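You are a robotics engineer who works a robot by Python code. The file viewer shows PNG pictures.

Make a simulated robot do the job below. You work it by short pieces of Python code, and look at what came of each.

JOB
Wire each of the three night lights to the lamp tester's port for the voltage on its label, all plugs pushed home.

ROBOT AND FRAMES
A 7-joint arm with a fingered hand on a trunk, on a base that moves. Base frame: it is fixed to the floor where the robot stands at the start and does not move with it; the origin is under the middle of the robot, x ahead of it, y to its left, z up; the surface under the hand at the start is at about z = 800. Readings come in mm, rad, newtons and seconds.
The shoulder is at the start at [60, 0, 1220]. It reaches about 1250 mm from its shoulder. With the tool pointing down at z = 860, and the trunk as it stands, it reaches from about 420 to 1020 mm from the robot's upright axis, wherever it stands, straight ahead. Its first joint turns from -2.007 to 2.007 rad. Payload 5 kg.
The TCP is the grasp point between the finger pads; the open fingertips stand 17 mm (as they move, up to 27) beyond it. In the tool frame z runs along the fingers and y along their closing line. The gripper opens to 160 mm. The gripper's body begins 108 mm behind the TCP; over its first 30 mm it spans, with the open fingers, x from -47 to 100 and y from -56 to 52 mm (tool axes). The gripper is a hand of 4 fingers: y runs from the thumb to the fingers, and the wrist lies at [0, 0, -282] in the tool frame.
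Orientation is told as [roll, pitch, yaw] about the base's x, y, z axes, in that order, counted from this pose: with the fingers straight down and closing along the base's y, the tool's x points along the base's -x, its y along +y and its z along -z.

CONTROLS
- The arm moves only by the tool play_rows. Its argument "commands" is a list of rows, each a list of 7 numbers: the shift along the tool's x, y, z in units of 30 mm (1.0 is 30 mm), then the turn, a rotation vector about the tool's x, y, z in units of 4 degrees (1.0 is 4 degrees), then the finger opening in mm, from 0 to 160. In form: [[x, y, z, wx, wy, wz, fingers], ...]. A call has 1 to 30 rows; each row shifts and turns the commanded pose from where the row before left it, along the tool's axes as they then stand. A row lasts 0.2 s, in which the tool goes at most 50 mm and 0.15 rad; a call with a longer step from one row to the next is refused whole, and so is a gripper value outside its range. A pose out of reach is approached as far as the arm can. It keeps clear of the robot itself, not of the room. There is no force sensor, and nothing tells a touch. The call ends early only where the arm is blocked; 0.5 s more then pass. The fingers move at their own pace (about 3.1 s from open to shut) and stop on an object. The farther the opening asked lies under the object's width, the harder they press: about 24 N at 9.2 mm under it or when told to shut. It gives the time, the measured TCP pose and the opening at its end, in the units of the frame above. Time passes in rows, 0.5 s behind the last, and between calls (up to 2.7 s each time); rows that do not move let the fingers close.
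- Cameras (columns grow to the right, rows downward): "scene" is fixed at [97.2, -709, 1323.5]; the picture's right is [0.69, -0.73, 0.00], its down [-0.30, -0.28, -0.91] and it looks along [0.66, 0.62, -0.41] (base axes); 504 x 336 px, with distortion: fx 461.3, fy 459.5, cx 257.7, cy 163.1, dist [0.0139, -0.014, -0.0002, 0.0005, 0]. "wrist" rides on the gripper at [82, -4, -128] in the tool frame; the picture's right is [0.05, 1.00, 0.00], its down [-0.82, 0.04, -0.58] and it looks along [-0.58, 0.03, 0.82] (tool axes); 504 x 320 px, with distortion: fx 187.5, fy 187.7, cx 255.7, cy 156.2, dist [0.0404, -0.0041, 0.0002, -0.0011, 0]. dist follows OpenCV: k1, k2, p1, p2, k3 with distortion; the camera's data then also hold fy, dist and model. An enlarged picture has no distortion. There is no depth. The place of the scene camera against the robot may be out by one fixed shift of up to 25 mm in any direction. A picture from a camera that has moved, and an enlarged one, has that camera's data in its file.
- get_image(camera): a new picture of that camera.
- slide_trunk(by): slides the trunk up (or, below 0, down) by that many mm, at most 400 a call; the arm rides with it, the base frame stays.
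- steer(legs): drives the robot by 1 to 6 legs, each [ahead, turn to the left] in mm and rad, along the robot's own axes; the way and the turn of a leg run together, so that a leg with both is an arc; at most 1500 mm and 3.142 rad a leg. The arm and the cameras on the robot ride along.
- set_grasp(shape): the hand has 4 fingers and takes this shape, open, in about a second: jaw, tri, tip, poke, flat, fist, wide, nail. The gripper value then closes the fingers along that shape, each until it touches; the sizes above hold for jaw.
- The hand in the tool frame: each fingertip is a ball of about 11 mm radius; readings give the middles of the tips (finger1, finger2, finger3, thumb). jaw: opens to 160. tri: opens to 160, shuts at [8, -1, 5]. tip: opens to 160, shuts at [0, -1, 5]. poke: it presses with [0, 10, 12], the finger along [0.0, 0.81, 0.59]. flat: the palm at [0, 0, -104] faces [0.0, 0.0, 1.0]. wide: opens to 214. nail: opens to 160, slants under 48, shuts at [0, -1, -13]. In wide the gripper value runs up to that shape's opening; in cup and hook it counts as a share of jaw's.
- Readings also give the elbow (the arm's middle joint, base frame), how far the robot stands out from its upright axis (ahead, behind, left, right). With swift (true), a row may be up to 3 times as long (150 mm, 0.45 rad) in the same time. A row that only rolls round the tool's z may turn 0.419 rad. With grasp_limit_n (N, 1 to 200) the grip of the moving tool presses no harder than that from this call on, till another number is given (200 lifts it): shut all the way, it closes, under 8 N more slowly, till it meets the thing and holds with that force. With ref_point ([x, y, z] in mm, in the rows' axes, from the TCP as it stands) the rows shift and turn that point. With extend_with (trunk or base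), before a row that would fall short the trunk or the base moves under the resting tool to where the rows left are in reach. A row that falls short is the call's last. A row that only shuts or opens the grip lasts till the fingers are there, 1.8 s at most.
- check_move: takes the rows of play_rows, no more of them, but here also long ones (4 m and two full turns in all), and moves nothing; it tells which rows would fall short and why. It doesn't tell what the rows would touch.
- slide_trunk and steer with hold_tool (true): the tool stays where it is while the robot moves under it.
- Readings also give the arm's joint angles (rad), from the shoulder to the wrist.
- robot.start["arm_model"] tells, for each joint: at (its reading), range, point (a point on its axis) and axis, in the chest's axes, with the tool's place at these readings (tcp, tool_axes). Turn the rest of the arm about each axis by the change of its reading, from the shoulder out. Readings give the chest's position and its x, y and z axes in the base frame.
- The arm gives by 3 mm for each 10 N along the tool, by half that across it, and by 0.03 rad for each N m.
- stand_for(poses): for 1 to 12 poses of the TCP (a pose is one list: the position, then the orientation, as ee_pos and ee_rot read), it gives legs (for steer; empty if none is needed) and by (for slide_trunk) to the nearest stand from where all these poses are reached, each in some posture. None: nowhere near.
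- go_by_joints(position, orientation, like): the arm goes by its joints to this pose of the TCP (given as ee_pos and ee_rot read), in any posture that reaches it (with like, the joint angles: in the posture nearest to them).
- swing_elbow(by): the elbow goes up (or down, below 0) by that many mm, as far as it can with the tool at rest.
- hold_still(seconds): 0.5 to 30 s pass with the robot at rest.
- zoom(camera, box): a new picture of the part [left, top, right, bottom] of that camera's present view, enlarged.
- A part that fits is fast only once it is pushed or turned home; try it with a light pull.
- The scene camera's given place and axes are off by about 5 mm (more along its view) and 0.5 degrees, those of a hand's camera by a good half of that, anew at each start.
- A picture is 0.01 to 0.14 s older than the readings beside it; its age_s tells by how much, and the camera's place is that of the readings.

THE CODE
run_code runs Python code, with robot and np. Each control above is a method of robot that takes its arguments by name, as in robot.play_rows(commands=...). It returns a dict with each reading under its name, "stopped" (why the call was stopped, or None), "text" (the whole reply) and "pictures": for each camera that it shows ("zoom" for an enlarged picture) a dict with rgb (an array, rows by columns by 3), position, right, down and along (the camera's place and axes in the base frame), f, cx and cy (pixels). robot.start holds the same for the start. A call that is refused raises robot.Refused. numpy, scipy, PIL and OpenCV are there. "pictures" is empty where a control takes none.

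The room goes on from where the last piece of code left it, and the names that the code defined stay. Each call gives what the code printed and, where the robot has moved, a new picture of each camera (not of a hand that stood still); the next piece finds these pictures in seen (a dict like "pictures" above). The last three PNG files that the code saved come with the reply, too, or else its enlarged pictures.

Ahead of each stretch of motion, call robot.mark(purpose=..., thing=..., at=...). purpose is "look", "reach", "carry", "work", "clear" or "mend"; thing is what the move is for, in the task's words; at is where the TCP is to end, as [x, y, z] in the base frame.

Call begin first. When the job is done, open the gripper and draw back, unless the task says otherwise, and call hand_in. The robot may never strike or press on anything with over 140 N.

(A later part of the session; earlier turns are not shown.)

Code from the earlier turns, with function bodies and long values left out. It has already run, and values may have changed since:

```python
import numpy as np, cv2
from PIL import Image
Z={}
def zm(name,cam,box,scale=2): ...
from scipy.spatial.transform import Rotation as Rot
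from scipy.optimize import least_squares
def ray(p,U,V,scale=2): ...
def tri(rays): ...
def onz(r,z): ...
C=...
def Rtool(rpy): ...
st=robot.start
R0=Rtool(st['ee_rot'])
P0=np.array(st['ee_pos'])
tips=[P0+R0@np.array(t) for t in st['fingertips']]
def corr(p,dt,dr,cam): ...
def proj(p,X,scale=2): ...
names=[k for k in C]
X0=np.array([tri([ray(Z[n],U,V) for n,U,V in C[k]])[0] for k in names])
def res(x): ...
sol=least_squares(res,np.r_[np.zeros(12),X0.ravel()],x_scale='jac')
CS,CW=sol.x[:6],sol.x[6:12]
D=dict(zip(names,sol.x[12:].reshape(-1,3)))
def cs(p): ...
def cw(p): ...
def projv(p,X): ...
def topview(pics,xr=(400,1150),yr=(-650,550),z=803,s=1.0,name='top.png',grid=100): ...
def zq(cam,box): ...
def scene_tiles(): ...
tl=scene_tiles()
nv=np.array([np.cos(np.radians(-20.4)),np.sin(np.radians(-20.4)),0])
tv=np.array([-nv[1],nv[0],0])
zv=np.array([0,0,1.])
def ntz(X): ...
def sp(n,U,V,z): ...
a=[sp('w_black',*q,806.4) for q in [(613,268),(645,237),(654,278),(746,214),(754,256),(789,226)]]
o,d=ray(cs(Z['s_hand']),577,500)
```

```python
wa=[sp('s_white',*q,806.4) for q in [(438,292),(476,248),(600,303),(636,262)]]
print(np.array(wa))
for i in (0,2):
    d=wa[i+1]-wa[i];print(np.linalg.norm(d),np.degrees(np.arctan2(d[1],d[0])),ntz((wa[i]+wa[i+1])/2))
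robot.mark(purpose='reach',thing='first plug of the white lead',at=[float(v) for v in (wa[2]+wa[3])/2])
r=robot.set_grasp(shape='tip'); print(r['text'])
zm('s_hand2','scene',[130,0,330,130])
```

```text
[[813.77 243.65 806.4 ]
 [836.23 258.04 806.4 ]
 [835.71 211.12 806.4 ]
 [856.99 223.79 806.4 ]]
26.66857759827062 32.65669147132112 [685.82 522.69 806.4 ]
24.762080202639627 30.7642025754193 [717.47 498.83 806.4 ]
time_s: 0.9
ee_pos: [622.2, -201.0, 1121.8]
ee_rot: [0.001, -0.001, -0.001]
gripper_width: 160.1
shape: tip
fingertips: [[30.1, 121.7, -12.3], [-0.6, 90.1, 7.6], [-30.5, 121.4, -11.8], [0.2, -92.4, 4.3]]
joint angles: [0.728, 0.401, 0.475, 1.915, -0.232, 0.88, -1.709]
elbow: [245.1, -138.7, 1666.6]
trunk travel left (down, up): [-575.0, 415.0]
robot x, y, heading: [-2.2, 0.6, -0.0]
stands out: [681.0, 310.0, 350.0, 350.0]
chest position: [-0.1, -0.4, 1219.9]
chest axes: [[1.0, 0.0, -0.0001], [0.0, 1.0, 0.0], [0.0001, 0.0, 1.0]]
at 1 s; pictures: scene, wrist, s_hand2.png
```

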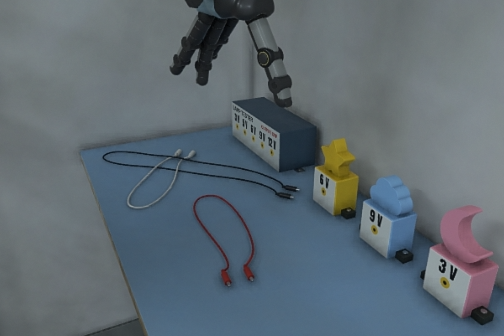

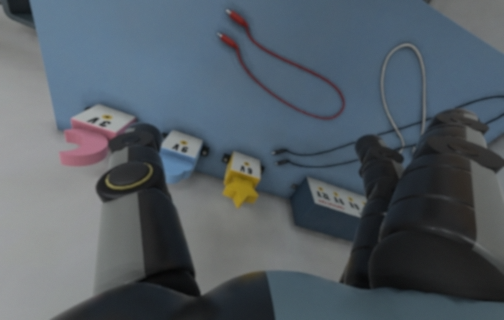

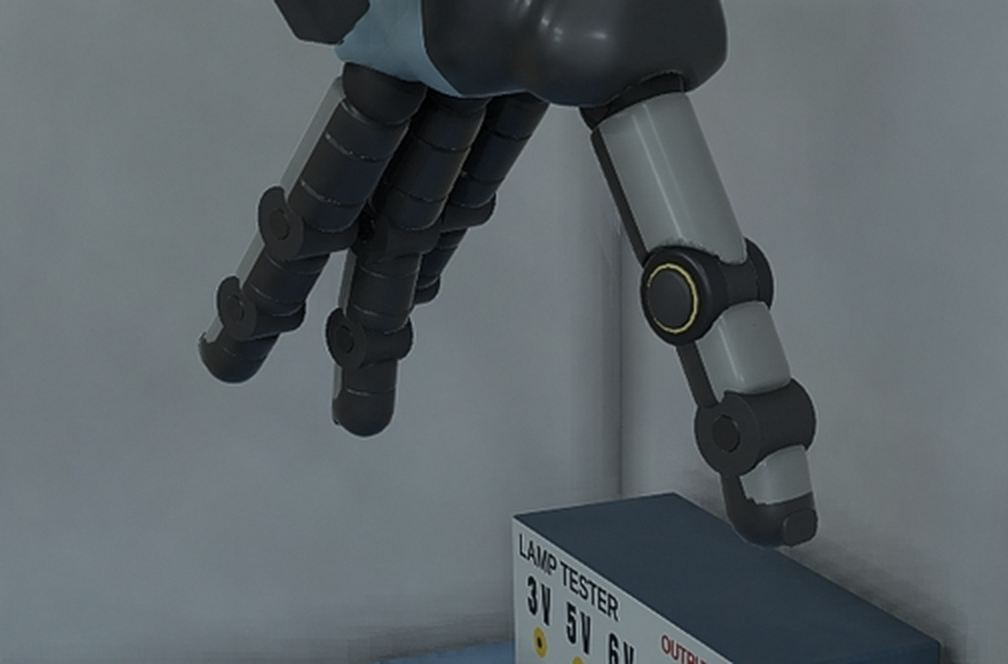

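```python
from scipy.spatial.transform import Slerp
from scipy.interpolate import CubicSpline, PchipInterpolator
def Rh(yaw,tilt,roll):
    return (Rot.from_euler('z',yaw,degrees=True)*Rot.from_euler('x',roll,degrees=True)*Rot.from_euler('y',-tilt,degrees=True)).as_matrix()@np.diag([-1.,1,-1])
def W(n,t,z): return n*nv+t*tv+z*zv
def rpy(R): return Rot.from_matrix(R@np.diag([-1.,1,-1])).as_euler('xyz')
class S: pass
S.P=np.array(r['ee_pos']);S.R=Rtool([0,-0.0005,-0.001]);S.g=160.;S.last=r
def rows_from(poses,P=None,R=None):
    P=S.P.copy() if P is None else P;R=S.R.copy() if R is None else R;rows=[]
    for p,Rn,g in poses:
        rows.append([float(v) for v in np.r_[R.T@(p-P)/30,np.degrees(Rot.from_matrix(R.T@Rn).as_rotvec())/4,g]])
        P,R=np.array(p),Rn
    return rows
def path(wps,vmax=40,wmax=0.12,nmin=2,g=None,ease=0.25):
    """smooth path through waypoints [(P,R)], from the commanded pose"""
    Ps=np.array([S.P]+[w[0] for w in wps]);Rs=Rot.from_matrix(np.array([S.R]+[w[1] for w in wps]))
    rv=(Rs*Rs[0].inv()).as_rotvec()
    seg=np.maximum(np.linalg.norm(np.diff(Ps,axis=0),axis=1)/vmax,(Rs[1:]*Rs[:-1].inv()).magnitude()/wmax)+1e-6
    s=np.r_[0,np.cumsum(seg)]
    fp=PchipInterpolator(s,Ps);fr=PchipInterpolator(s,rv)
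    ss=np.linspace(0,s[-1],400);Pd=fp(ss);Rd=Rot.from_rotvec(fr(ss))*Rs[0]
    L=np.r_[0,np.cumsum(np.maximum(np.linalg.norm(np.diff(Pd,axis=0),axis=1)/vmax,(Rd[1:]*Rd[:-1].inv()).magnitude()/wmax)+1e-9)]
    n=max(nmin,int(np.ceil(L[-1]/(1-ease))))
    u=np.linspace(0,1,1001);v=np.clip(np.minimum(u,1-u)/max(ease,1e-6),0,1);c=np.cumsum(v);c=(c-c[0])/(c[-1]-c[0])
    q=np.interp(np.interp(np.arange(1,n+1)/n,u,c)*L[-1],L,ss);q[-1]=s[-1]
    g=S.g if g is None else g
    return [(fp(x),(Rot.from_rotvec(fr(x))*Rs[0]).as_matrix(),(g((i+1)/n) if callable(g) else g)) for i,x in enumerate(q)]
def play(poses,**kw):
    for i in range(0,len(poses),30):
        ch=poses[i:i+30]
        r=robot.play_rows(commands=rows_from(ch),**kw)
        S.P,S.R,S.g=np.array(ch[-1][0]),ch[-1][1],ch[-1][2];S.last=r
        if r['stopped']: print('STOPPED',r['stopped']);print(r['text']);break
    rep(r);return r
def meas(r=None):
    r=S.last if r is None else r
    return np.array(r['ee_pos']),Rtool(r['ee_rot'])
def rep(r):
    P,R=meas(r)
    print('t',r['time_s'],'pos',P,'err',P-S.P,'roterr(deg)',np.degrees(Rot.from_matrix(R@S.R.T).as_rotvec()),'w',r['gripper_width'])
    ft=np.array(r['fingertips']);print(' tips tool',ft[1],ft[3],'world',P+R@ft[1],P+R@ft[3],'spare z',(P+R@ft[0])[2].round(1),(P+R@ft[2])[2].round(1))
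    print(' q',r['joint angles'],'elbow',r['elbow'],'chest',r['chest position'])
B=(wa[2]+wa[3])/2
Rg=Rh(31,35,4)
pre=B+zv*55-Rg@np.array([0,-1,10])
ps=path([(pre,Rg)],g=24);print(len(ps))
print(robot.check_move(commands=rows_from(ps))['text'])
def pose6(P,R): return [float(v) for v in np.r_[P,rpy(R)]]
allp=[pose6(B,Rg),pose6(W(860,96,847),Rh(-20.4,35,20)),pose6(W(860,448,847),Rh(-20.4,35,30)),pose6(W(860,559,847),Rh(-20.4,35,40)),pose6(W(860,-243,847),Rh(-20.4,35,20)),pose6(np.array([875,-110,811]),Rh(-72,35,4)),pose6(np.array([545,-240,811]),Rh(-120,35,4))]
print(robot.stand_for(poses=allp)['text'])
```

```text
18
every row is in reach
fingertips at the last pose, as now bent (base frame): [[751.0, 305.0, 871.0], [798.0, 296.0, 870.0], [794.0, 328.0, 905.0], [890.0, 138.0, 860.0]]
legs: []
by: 0.0
at 1 s; pictures: scene, wrist
```

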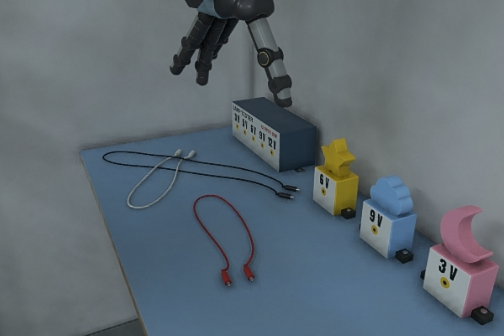

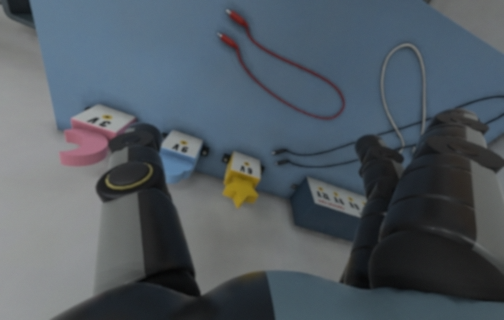

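```python
robot.mark(purpose='reach',thing='first plug of the white lead',at=[float(v) for v in B+zv*5])
r=play(ps)
def wz(name,X,size=84,scale=2):
    """enlarged wrist picture about a base-frame point"""
    p=robot.get_image(camera='wrist')['pictures']['wrist'];u,v=proj(cw(p),X,1)
    h=size*320/504;l=int(np.clip(u-size/2,0,504-size));t=int(np.clip(v-h/2,0,320-h))
    q=zm(name,'wrist',[l,t,l+size,t+int(round(h))],scale);q['ee']=meas();return q
SC=robot.start['pictures']['scene']
def sz(name,X,size=84,scale=2):
    u,v=proj(cs(SC),X,1)
    h=size*336/504;l=int(np.clip(u-size/2,0,504-size));t=int(np.clip(v-h/2,0,336-h))
    q=zm(name,'scene',[l,t,l+size,t+int(round(h))],scale);q['ee']=meas();return q
wz('w_B1',B+np.array([-10,15,0]),size=100);sz('s_B1',B+zv*25,size=84);
```

```text
t 5.0 pos [840.5 215.9 870.6] err [-0.71  1.03  0.96] roterr(deg) [0.03 0.42 0.2 ] w 24.3
 tips tool [-0.3 21.9  6.4] [ -0.5 -25.5   4.1] world [832.32 236.92 867.14] [855.89 195.76 865.63] spare z 875.5 906.6
 q [0.098, 0.946, 0.37, 1.777, -0.471, -0.075, -1.567] elbow [487.5, -26.8, 1482.2] chest [0.0, -0.4, 1219.9]
at 5 s; pictures: scene, wrist, w_B1.png, s_B1.png
```

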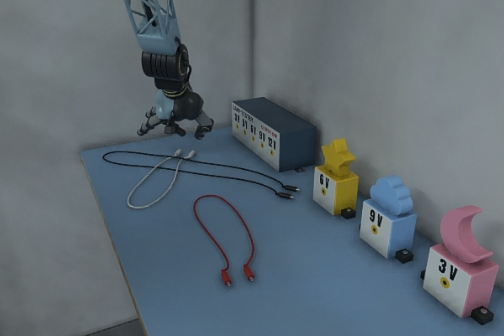

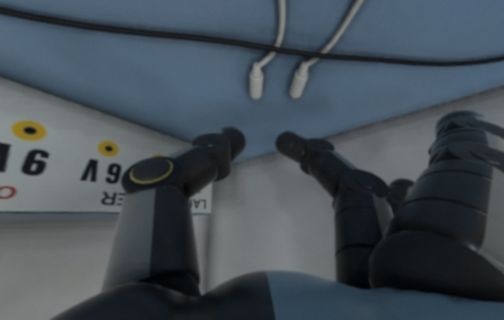

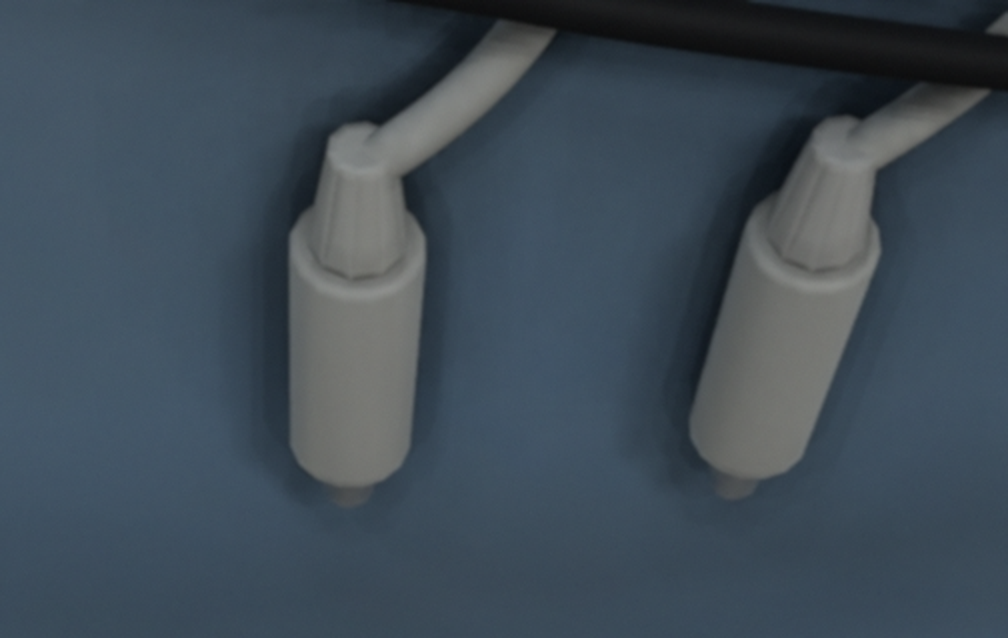

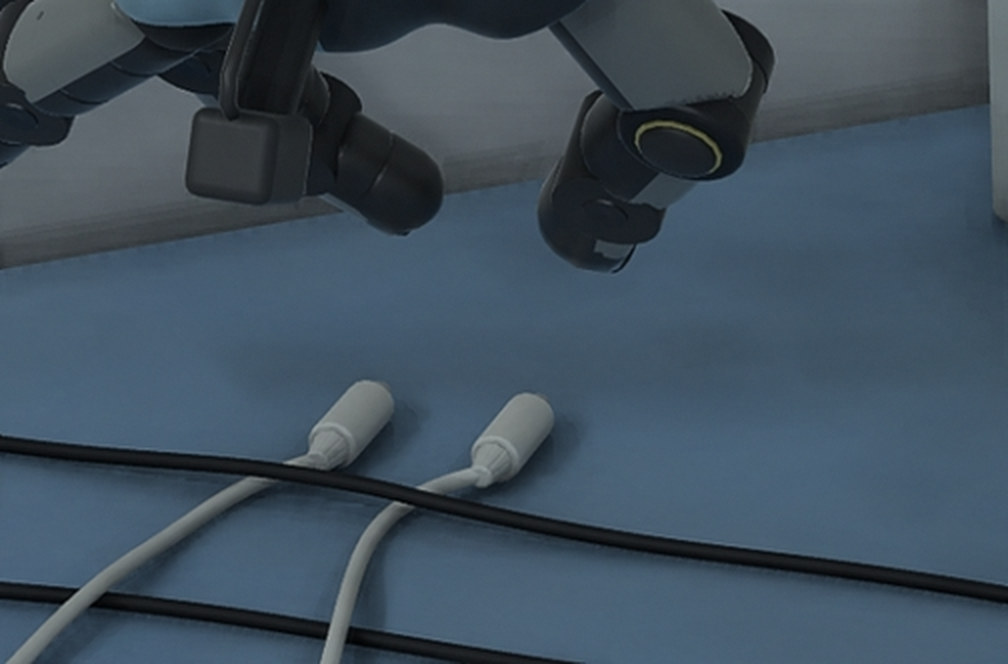

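```python
SOCK={'L6':D['L6'],'L9':D['L9'],'L3':D['L3'],'T12':D['T12'],'T9':D['T9']}
for k,m in (('T6',2),('T5',3),('T3',4)): SOCK[k]=D['T12']+m*(D['T9']-D['T12'])
def ringc(p,U,V,scale=2,dbg=False):
    """centre of the dark hole inside a yellow ring near U,V (scaled px)"""
    im=cv2.resize(p['rgb'],None,fx=scale,fy=scale,interpolation=cv2.INTER_CUBIC).astype(float)
    yel=((im[...,0]+im[...,1])/2-im[...,2])/(im.sum(2)/3+10)
    m=(yel>0.45).astype(np.uint8)
    cnts,h=cv2.findContours(m,cv2.RETR_CCOMP,cv2.CHAIN_APPROX_NONE)
    best=None
    for i,c in enumerate(cnts):
        if h[0][i][3]>=0 and len(c)>20:
            e=cv2.fitEllipse(c);dd=np.hypot(e[0][0]-U,e[0][1]-V)
            if best is None or dd<best[0]: best=(dd,e,cv2.fitEllipse(cnts[h[0][i][3]]))
    if best is None or best[0]>60: return None
    if dbg: print(best)
    return np.array(best[1][0])
OBS=[] # (name, picture, U,V, sigma)
for k in C:
    for n,U,V in C[k]:
        s=4
        if k in SOCK:
            c=ringc(Z[n],U,V);print(k,n,U,V,c);U,V=c;s=1.5
        OBS.append((k,n,U,V,s))
for k in('T6','T5','T3'):
    c=ringc(Z['s_tester'],*proj(cs(Z['s_tester']),SOCK[k]));print(k,c,proj(cs(Z['s_tester']),SOCK[k]));OBS.append((k,'s_tester',*c,1.5))
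def addsock(k,name):
    p=wz(name,SOCK[k]);pr=proj(cw(p),SOCK[k]);c=ringc(p,*pr);print(k,'pred',pr,'seen',c)
    if c is not None: OBS.append((k,name,*c,2.))
addsock('T3','w_T3a');addsock('T5','w_T5a')
```

```text
L6 s_black 932 373 [931.82 372.66]
L6 w_black 327 385 [328.55 384.69]
L9 s_blue 354 353 [353.37 352.78]
L9 w_blue 463 258 [463.44 257.75]
L3 s_pink 359 329 [358.93 328.42]
L3 w_pink 554 253 [553.73 252.64]
T12 s_tester 677 564 [675.77 562.87]
T12 w_tester 491 328 [491.48 327.86]
T9 s_tester 563 478 [562.96 477.3 ]
T9 w_tester 662 386 [662.59 385.65]
T6 [458.02 397.97] [457.39 398.01]
T5 [360.24 323.91] [358.75 323.4 ]
T3 [268.51 254.4 ] [266.55 253.66]
T3 pred [507.97 326.24] seen None
T5 pred [498.5  324.03] seen None
at 5 s; pictures: w_T3a.png, w_T5a.png
```

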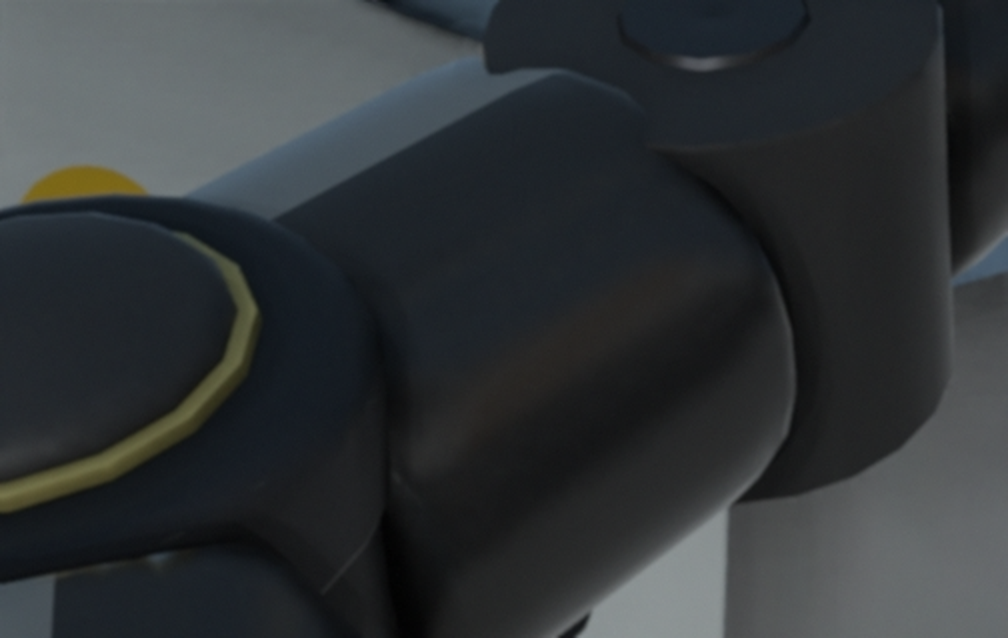

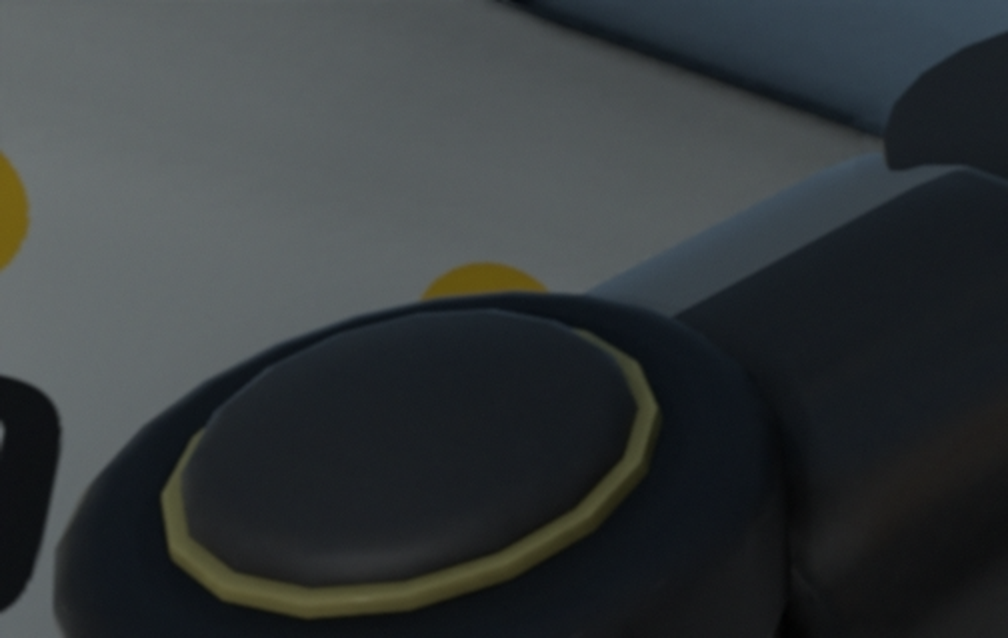

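```python
addsock('T6','w_T6a');addsock('T9','w_T9a')
P,R=meas()
wz('w_tips',P+R@np.array([0,-1,5]),size=110)
ft=np.array(S.last['fingertips']);print([proj(cw(Z['w_tips']),P+R@f) for f in ft[[1,3]]],[proj(cs(Z['s_B1']),P+R@f) for f in ft[[1,3]]])
print(Z['w_tips']['position'],R.T@(Z['w_tips']['position']-P),R.T@Z['w_tips']['along'],R0.T@(st['pictures']['wrist']['position']-P0),R0.T@st['pictures']['wrist']['along'])
```

```text
T6 pred [500.84 329.34] seen [493.06 345.32]
T9 pred [382.11 331.53] seen [361.97 347.29]
[array([763.77, 330.67]), array([237.38, 322.06])] [array([395.42, 189.12]), array([590.44, 212.75])]
[726.  136.7 928.8] [  80.94   -4.16 -127.28] [-0.58  0.03  0.81] [  80.17   -4.21 -127.48] [-0.58  0.03  0.82]
at 5 s; pictures: w_T6a.png, w_T9a.png, w_tips.png
```

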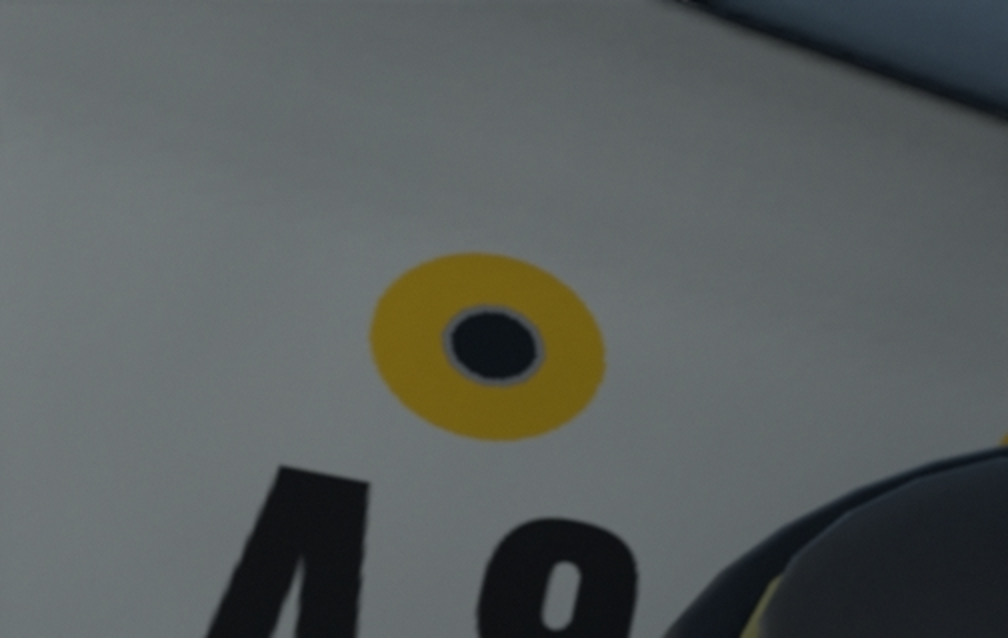

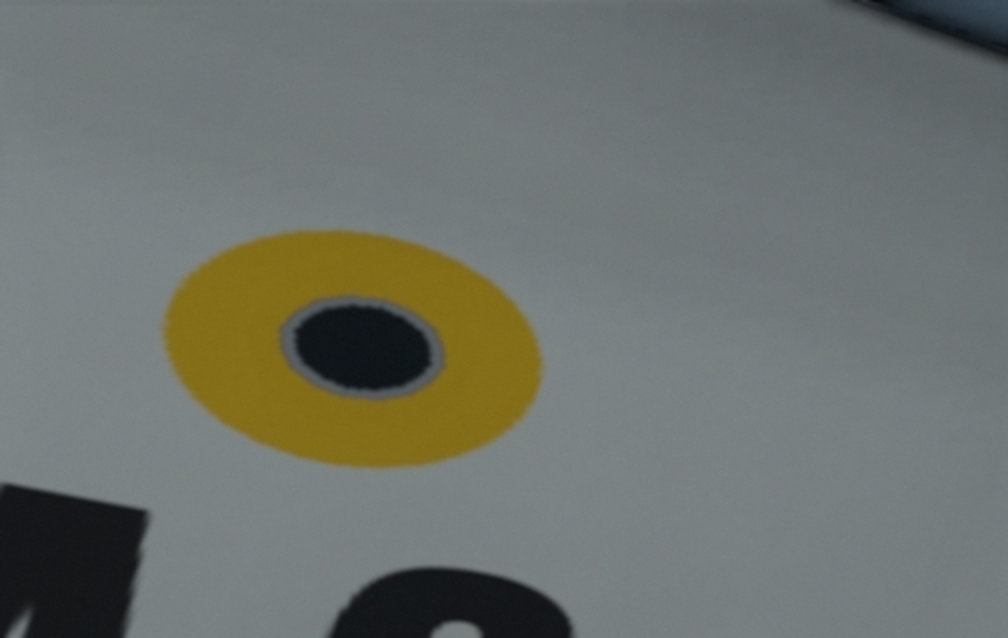

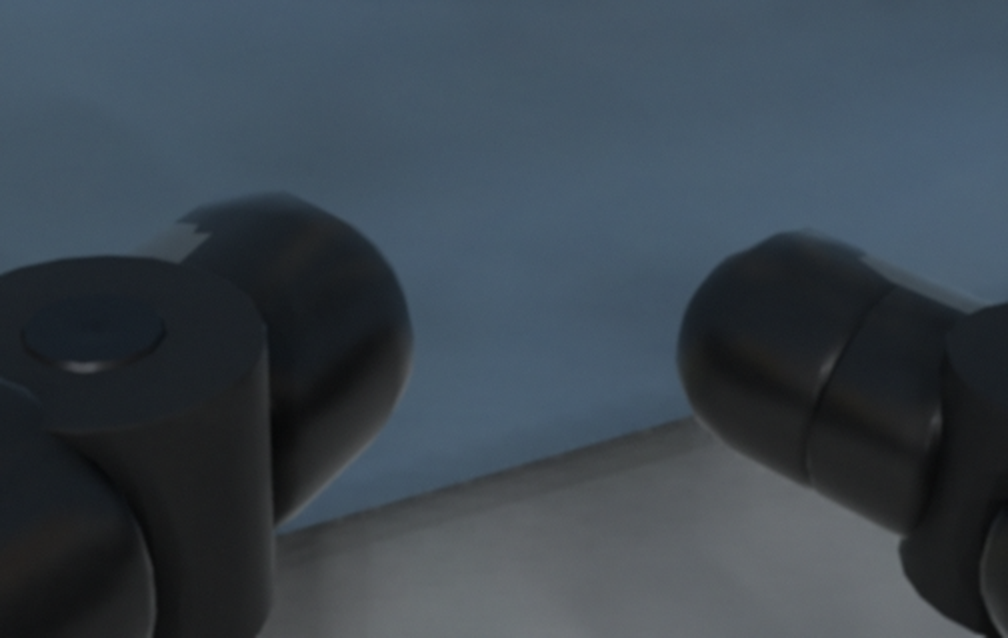

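```python
for n in Z:
    if 'ee' not in Z[n]: Z[n]['ee']=(P0,R0)
TIPOBS=[(n,t,U,V,8) for t,(n,U,V) in zip(tips,[('s_fing',347,512),('s_fing',507,474),('s_fing',660,436),('s_thumb',565,535)])]
TIPOBS+=[('w_tips',P+R@ft[1],795,348,6),('w_tips',P+R@ft[3],279,330,6),('s_B1',P+R@ft[1],398,189,4),('s_B1',P+R@ft[3],592,217,4)]
OBS+=[('WBb','w_B1',357,251,5),('WBb','s_white',600,303,3),('WAb','w_B1',815,241,5),('WAb','s_white',438,292,3)]
D['WBb']=wa[2];D['WAb']=wa[0]
D.update(SOCK)
def bundle(verbose=True):
    global CS,CW,VO
    names=sorted({o[0] for o in OBS})
    vk=lambda n: tuple(np.round(Z[n]['position'],1))
    views=sorted({vk(o[1]) for o in OBS if o[1][0]=='w'}|{vk(o[0]) for o in TIPOBS if o[0][0]=='w'})
    used={o[1] for o in OBS}|{o[0] for o in TIPOBS}
    nV=len(views)
    def res(x):
        c_s=x[:6];c_w=x[6:12];vo=x[12:12+6*nV].reshape(-1,6);X=dict(zip(names,x[12+6*nV:].reshape(-1,3)));r=[]
        cams={}
        for n in used:
            c=c_s if n[0]=='s' else c_w+vo[views.index(vk(n))]
            cams[n]=corr(Z[n],c[:3],c[3:],0)
        for k,n,U,V,s in OBS: r+=list((proj(cams[n],X[k])-[U,V])/s)
        for n,t,U,V,s in TIPOBS: r+=list((proj(cams[n],t)-[U,V])/s)
        r+=list(c_s[:3]/15)+list(c_s[3:]/0.009)+list(c_w[:3]/3)+list(c_w[3:]/0.005)
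        r+=list((vo/np.array([.4,.4,.4,.001,.001,.001])).ravel())
        r+=[(X['L6'][2]-X['L9'][2])/.1,(X['L3'][2]-X['L9'][2])/.1,(X['T12'][2]-X['T3'][2])/.1]
        r+=list((X['L6']+X['L3']-2*X['L9'])/np.array([1,1,.1]))
        for k,m in (('T9',1),('T6',2),('T5',3)): r+=list((X[k]-X['T12']-(X['T3']-X['T12'])*m/4)/.05)
        r+=[(X[k][2]-X['Rtip1'][2])/.6 for k in('Rtip2','Btip1','Btip2','WBb','WAb')]
        r+=[(X['Rtip1'][2]-X['Tcb'][2]-6)/.6]
        r+=list((X['Tcb'][:2]-X['Tct'][:2])/.5)
        return np.array(r)
    sol=least_squares(res,np.r_[CS,CW,np.zeros(6*nV),np.array([D[k] for k in names]).ravel()],x_scale='jac',max_nfev=15)
    CS,CW=sol.x[:6],sol.x[6:12];VO=dict(zip(views,sol.x[12:12+6*nV].reshape(-1,6)))
    D.update(zip(names,sol.x[12+6*nV:].reshape(-1,3)))
    for k in SOCK: SOCK[k]=D[k]
    print('cost',sol.cost,'CS',CS[:3],np.degrees(CS[3:]),'CW',CW[:3],np.degrees(CW[3:]))
    if verbose:
        for k in names: print(k,D[k],ntz(D[k]))
        print(np.round(sol.fun[:2*(len(OBS)+len(TIPOBS))],1))
bundle()
```

```text
cost 7.125456172897842 CS [19.44  4.4   7.13] [-0.34  0.08 -0.03] CW [-5.05  0.99 -1.3 ] [-0.05 -0.03 -0.04]
Btip1 [ 843.35 -148.82  808.09] [842.33 154.49 808.09]
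Btip2 [ 881.22 -135.88  808.1 ] [873.32 179.81 808.1 ]
L3 [ 737.89 -536.41  844.23] [ 878.59 -245.56  844.23]
L3ct [ 725.14 -574.    884.93] [ 879.74 -285.24  884.93]
L6 [ 855.98 -219.1   844.23] [878.67  93.01 844.23]
L6bolt [ 865.62 -280.28  818.63] [909.03  39.03 818.63]
L9 [ 796.85 -377.86  844.23] [878.58 -76.4  844.23]
L9ct [ 788.87 -413.11  881.44] [ 883.39 -112.22  881.44]
L9ct2 [ 811.15 -341.99  885.26] [879.49 -37.8  885.26]
Rtip1 [ 530.47 -264.31  808.07] [589.33 -62.83 808.07]
Rtip2 [ 566.75 -283.32  808.07] [629.96 -68.   808.07]
T12 [940.36   5.93 843.7 ] [879.32 333.34 843.7 ]
T3 [1017.11  211.71  843.71] [879.53 552.97 843.71]
T5 [997.93 160.26 843.7 ] [879.47 498.06 843.7 ]
T6 [978.74 108.82 843.71] [879.42 443.15 843.71]
T9 [959.55  57.38 843.7 ] [879.37 388.25 843.7 ]
Tbolt [973.16 -62.97 806.83] [934.08 280.2  806.83]
Tcb [929.3  -29.73 802.18] [881.37 296.06 802.18]
Tct [929.26 -29.73 909.03] [881.34 296.05 909.03]
WAb [812.39 242.89 807.9 ] [676.78 510.83 807.9 ]
WBb [833.81 209.22 808.04] [708.59 486.74 808.04]
[ 0.2 -0.1  0.1 -0.3  0.1 -0.2  0.2 -0.1  0.1 -0.   0.  -0.1 -0.  -0.1  0.2  0.1 -0.   0.1 -0.3 -0.1 -0.3  0.4 -0.1  0.3  0.2  0.2  0.2  0.1 -0.1  0.1 -0.1
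  0.2 -0.1  0.1 -0.1  0.2 -0.2  0.2 -0.1  0.3 -0.   0.1  0.   0.1  0.  -0.   0.  -0.   0.1 -0.   0.1 -0.1 -0.5  0.4 -0.4  0.8  0.  -0.   0.  -0.   0.1 -0.1
  0.1 -0.2  0.   0.  -0.  -0.   0.1  0.2  0.2 -0.1 -0.1  0.2  0.1 -0.1  0.2 -0.2 -0.2 -0.2 -0.3 -0.7  0.4  0.8  0.2  0.6 -0.3  0.2 -0.3 -1.  -0.1 -0.8 -0.4
  0.8 -0.1  0.4  0.  -0.7]
at 5 s; pictures: none, as the robot has not moved
```

```python
ZT=802.1;ZP=808.0
def cam(n):
    return cs(Z[n]) if n[0]=='s' else cw(Z[n])
PROF=[(-35.6,3.2),(-25.5,4.6),(-25.5,6),(0,6),(0,2.4),(7,2.4),(8.7,1.7),(9.4,0.01)]  # along axis from the body's front face
def overlay(n,plugs,pts=(),out=None,gain=1.4):
    p=cam(n);im=cv2.resize(np.clip(Z[n]['rgb']*gain,0,255).astype(np.uint8),None,fx=2,fy=2,interpolation=cv2.INTER_CUBIC)
    for F,a in plugs:
        e1=np.cross(a,F-p['position']);e1/=np.linalg.norm(e1);e2=np.cross(a,e1)
        for s_,r_ in PROF[:6]:
            q=np.array([proj(p,F+a*s_+r_*(np.cos(t)*e1+np.sin(t)*e2)) for t in np.linspace(0,2*np.pi,40)])
            cv2.polylines(im,[np.round(q).astype(np.int32)],True,(0,255,0),1)
        for sg in (1,-1):
            q=np.array([proj(p,F+a*s_+sg*r_*e1) for s_,r_ in PROF]);cv2.polylines(im,[np.round(q).astype(np.int32)],False,(0,255,0),1)
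    for X in pts:
        q=proj(p,X);cv2.drawMarker(im,(int(round(q[0])),int(round(q[1]))),(255,0,255),cv2.MARKER_CROSS,16,1)
    Image.fromarray(im).save(out or n+'_o.png')
def lying(n,back,front):
    b=onz(ray(cam(n),*back),ZP);f=onz(ray(cam(n),*front),ZP);a=(f-b)/np.linalg.norm(f-b)
    print('len',np.linalg.norm(f-b).round(1),'yaw',np.degrees(np.arctan2(a[1],a[0])).round(1),'mid',(b+f)/2,ntz((b+f)/2))
    return (b+f)/2+a*12.75,a
pB=lying('w_B1',(357,251),(350,442));pA=lying('w_B1',(815,241),(748,436))
overlay('w_B1',[pB,pA]);overlay('s_B1',[pB,pA])
```

```text
len 25.5 yaw 32.2 mid [844.65 216.22 808.  ] [716.3  497.08 808.  ]
len 26.1 yaw 32.1 mid [823.39 250.08 808.  ] [684.58 521.4  808.  ]
at 5 s; pictures: w_B1_o.png, s_B1_o.png
```

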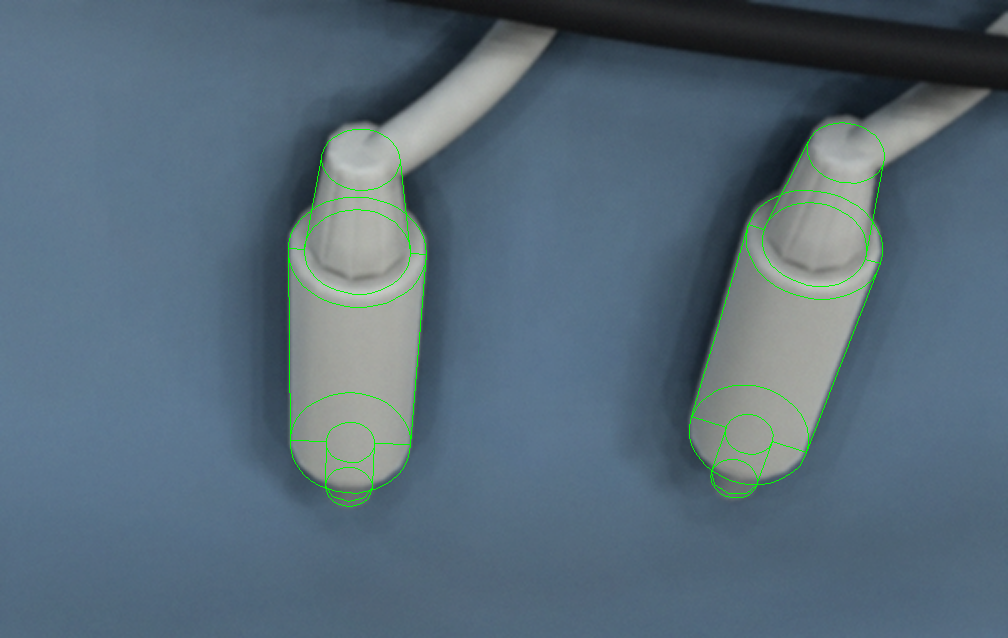

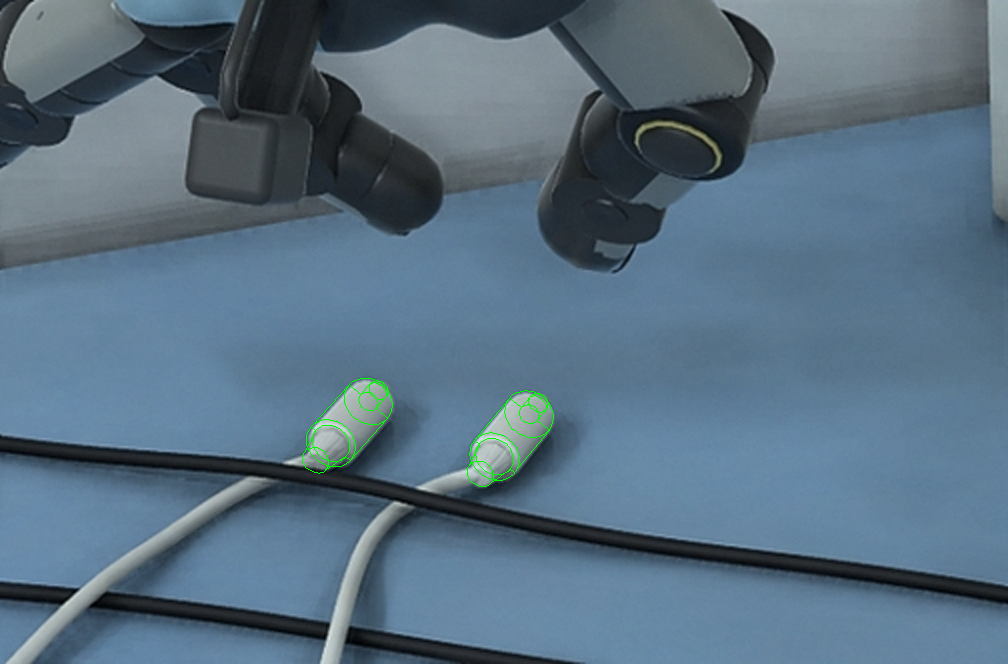

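```python
TILT=28
PIN=np.array([-0.3,-0.8,5.2])
def cmd_for(Pd,Rd):
    """command that should give the measured pose Pd,Rd, from the present free-air offset"""
    return Pd-S.eP, S.eR.T@Rd
def upd_err():
    P,R=meas();S.eP=P-S.P;S.eR=R@S.R.T
def grasp_pose(pl,back=16.5,dz=-0.3,roll=0.7,tilt=TILT):
    F,a=pl;yaw=np.degrees(np.arctan2(a[1],a[0]))
    R=Rh(yaw+1.8,tilt,roll);c=F-a*back;P=c-R@PIN
    low=min((R@np.array([0,17,6.4]))[2]-11,(R@np.array([0,-19,4.1]))[2]-13)
    P[2]=ZT+dz-low
    return P,R
upd_err()
Pg,Rg=cmd_for(*grasp_pose(pB));print(Pg,S.P)
robot.mark(purpose='reach',thing='first plug of the white lead',at=[float(v) for v in Pg])
r=play(path([(Pg+zv*22,Rg),(Pg,Rg)],vmax=13,wmax=0.06,g=24))
P,R=meas()
wz('w_B2',P+R@PIN,size=110);sz('s_B2',P,size=84)
overlay('w_B2',[pB,pA]);
```

```text
[839.53 212.3  817.69] [841.21 214.87 869.64]
t 6.8 pos [838.1 214.5 820.9] err [-1.43  2.2   3.21] roterr(deg) [ 0.02 -0.09 -0.04] w 24.4
 tips tool [-0.3 21.9  6.4] [  0.4 -24.3   4.6] world [828.65 234.57 815.57] [853.13 195.35 816.49] spare z 821.2 844.8
 q [0.003, 1.007, 0.283, 1.7, -0.492, 0.012, -1.573] elbow [505.9, 9.8, 1456.5] chest [-0.3, -0.3, 1220.1]
at 7 s; pictures: scene, wrist, w_B2.png, s_B2.png, w_B2_o.png
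```

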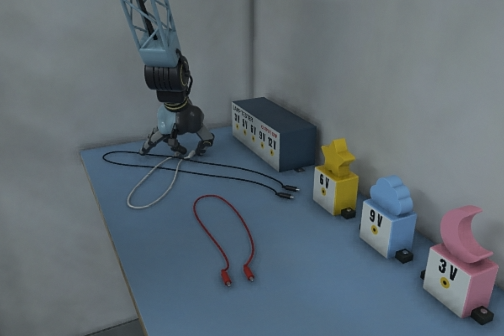

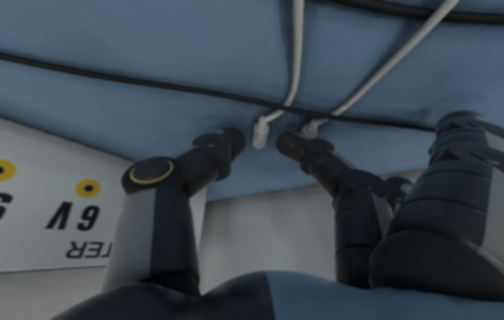

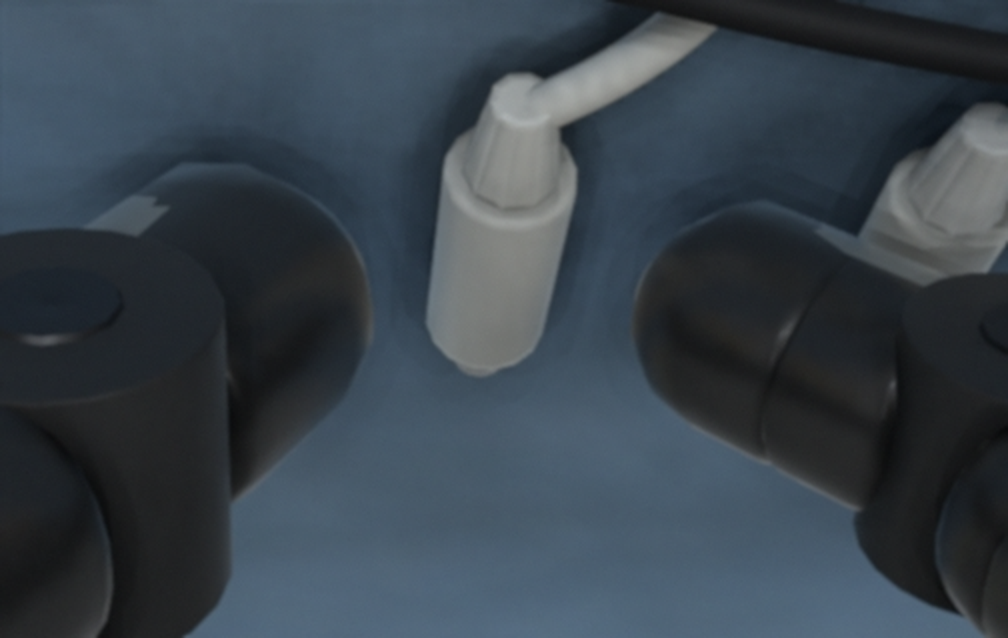

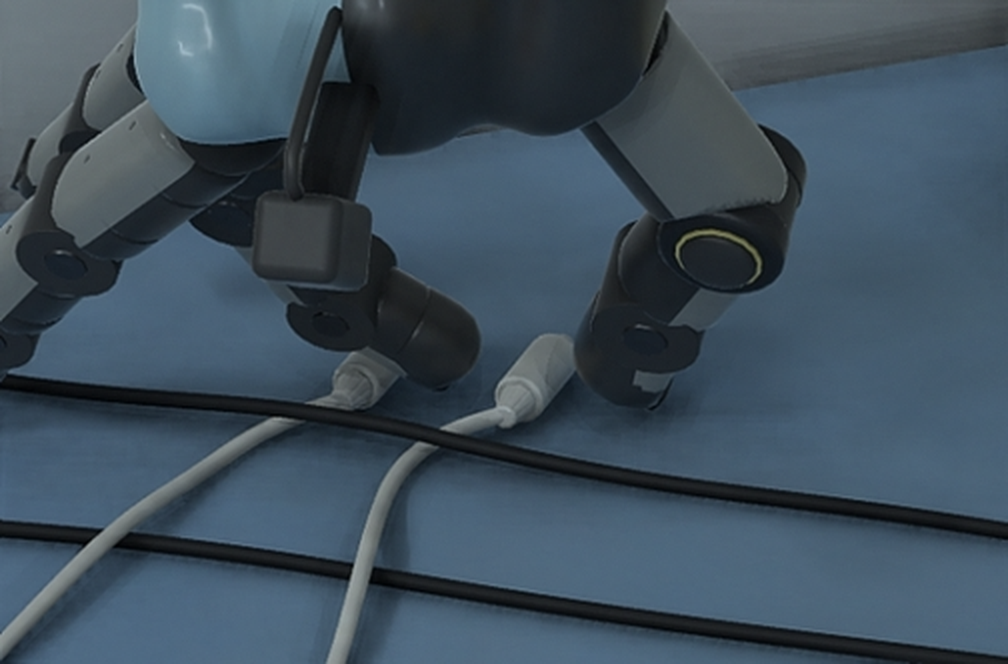

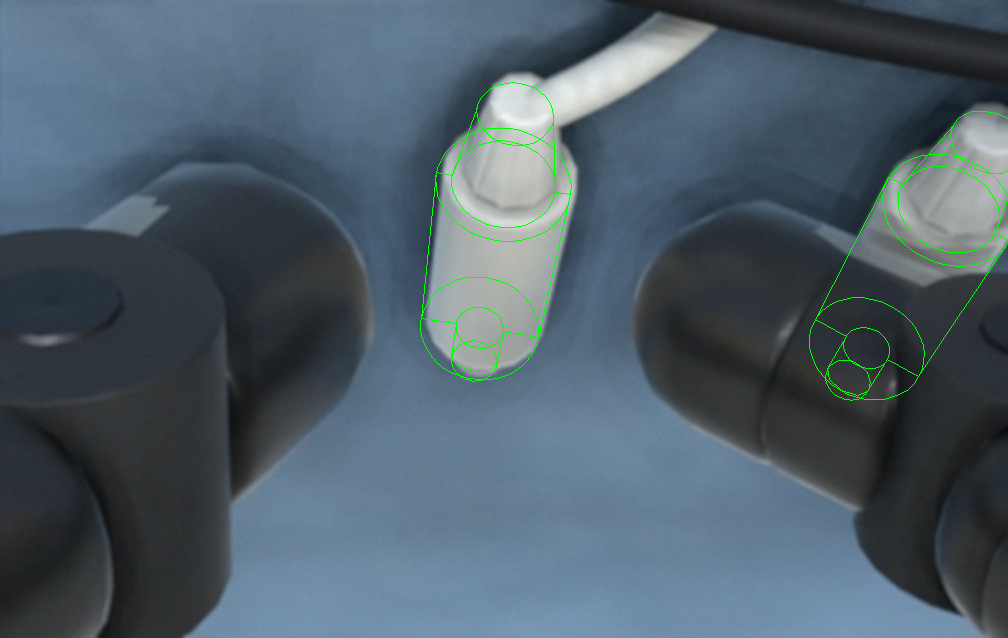

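```python
g=robot.get_image(camera='scene');print(g['text'])
sz('s_B2z',P+np.array([0,0,-5]),size=44)
p=wz('w_T6b',SOCK['T6']);pr=proj(cw(p),SOCK['T6']);c=ringc(p,*pr);print(pr,c);OBS.append(('T6','w_T6b',*c,2.))
print(R.T@(p['position']-P))
sz('s_B2spare',P+R@np.array([30,121,-12]),size=60);
```

```text
taken
[504.27 323.92] [514.62 313.04]
[  80.82   -4.3  -126.43]
at 7 s; pictures: s_B2z.png, w_T6b.png, s_B2spare.png
```

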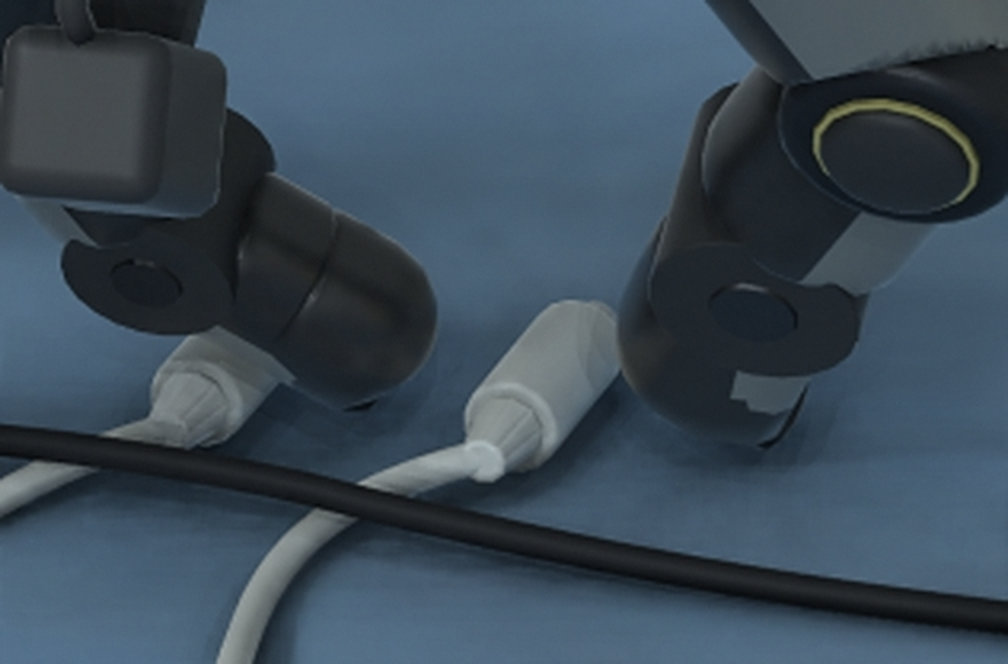

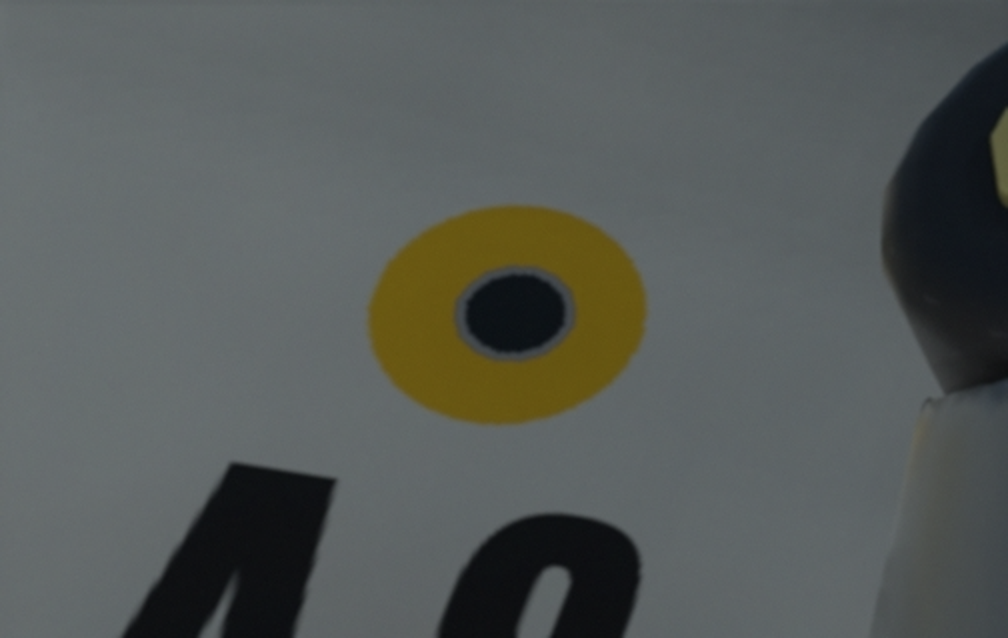

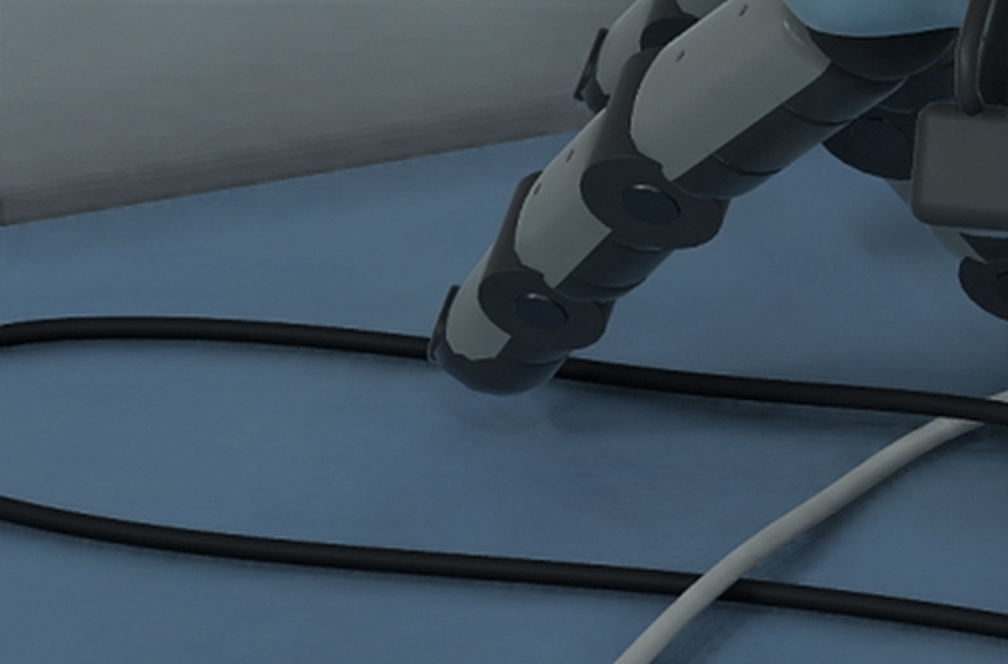

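```python
robot.mark(purpose='reach',thing='first plug of the white lead',at=[float(v) for v in S.P])
r=play([(S.P,S.R,0)],grasp_limit_n=15)
P,R=meas()
wz('w_B3',P+R@PIN,size=110);sz('s_B3',P+np.array([0,0,-5]),size=44);
```

```text
t 8.7 pos [838.3 214.2 821.1] err [-1.23  1.9   3.41] roterr(deg) [-0.03 -0.2  -0.15] w 1.2
 tips tool [-0.5 10.   5.9] [  0.5 -12.4   4.8] world [835.45 224.35 816.21] [846.7  204.93 816.58] spare z 814.9 844.1
 q [0.002, 1.005, 0.279, 1.7, -0.49, 0.01, -1.571] elbow [504.2, 10.3, 1452.4] chest [-0.4, -0.4, 1219.9]
at 9 s; pictures: scene, wrist, w_B3.png, s_B3.png
```

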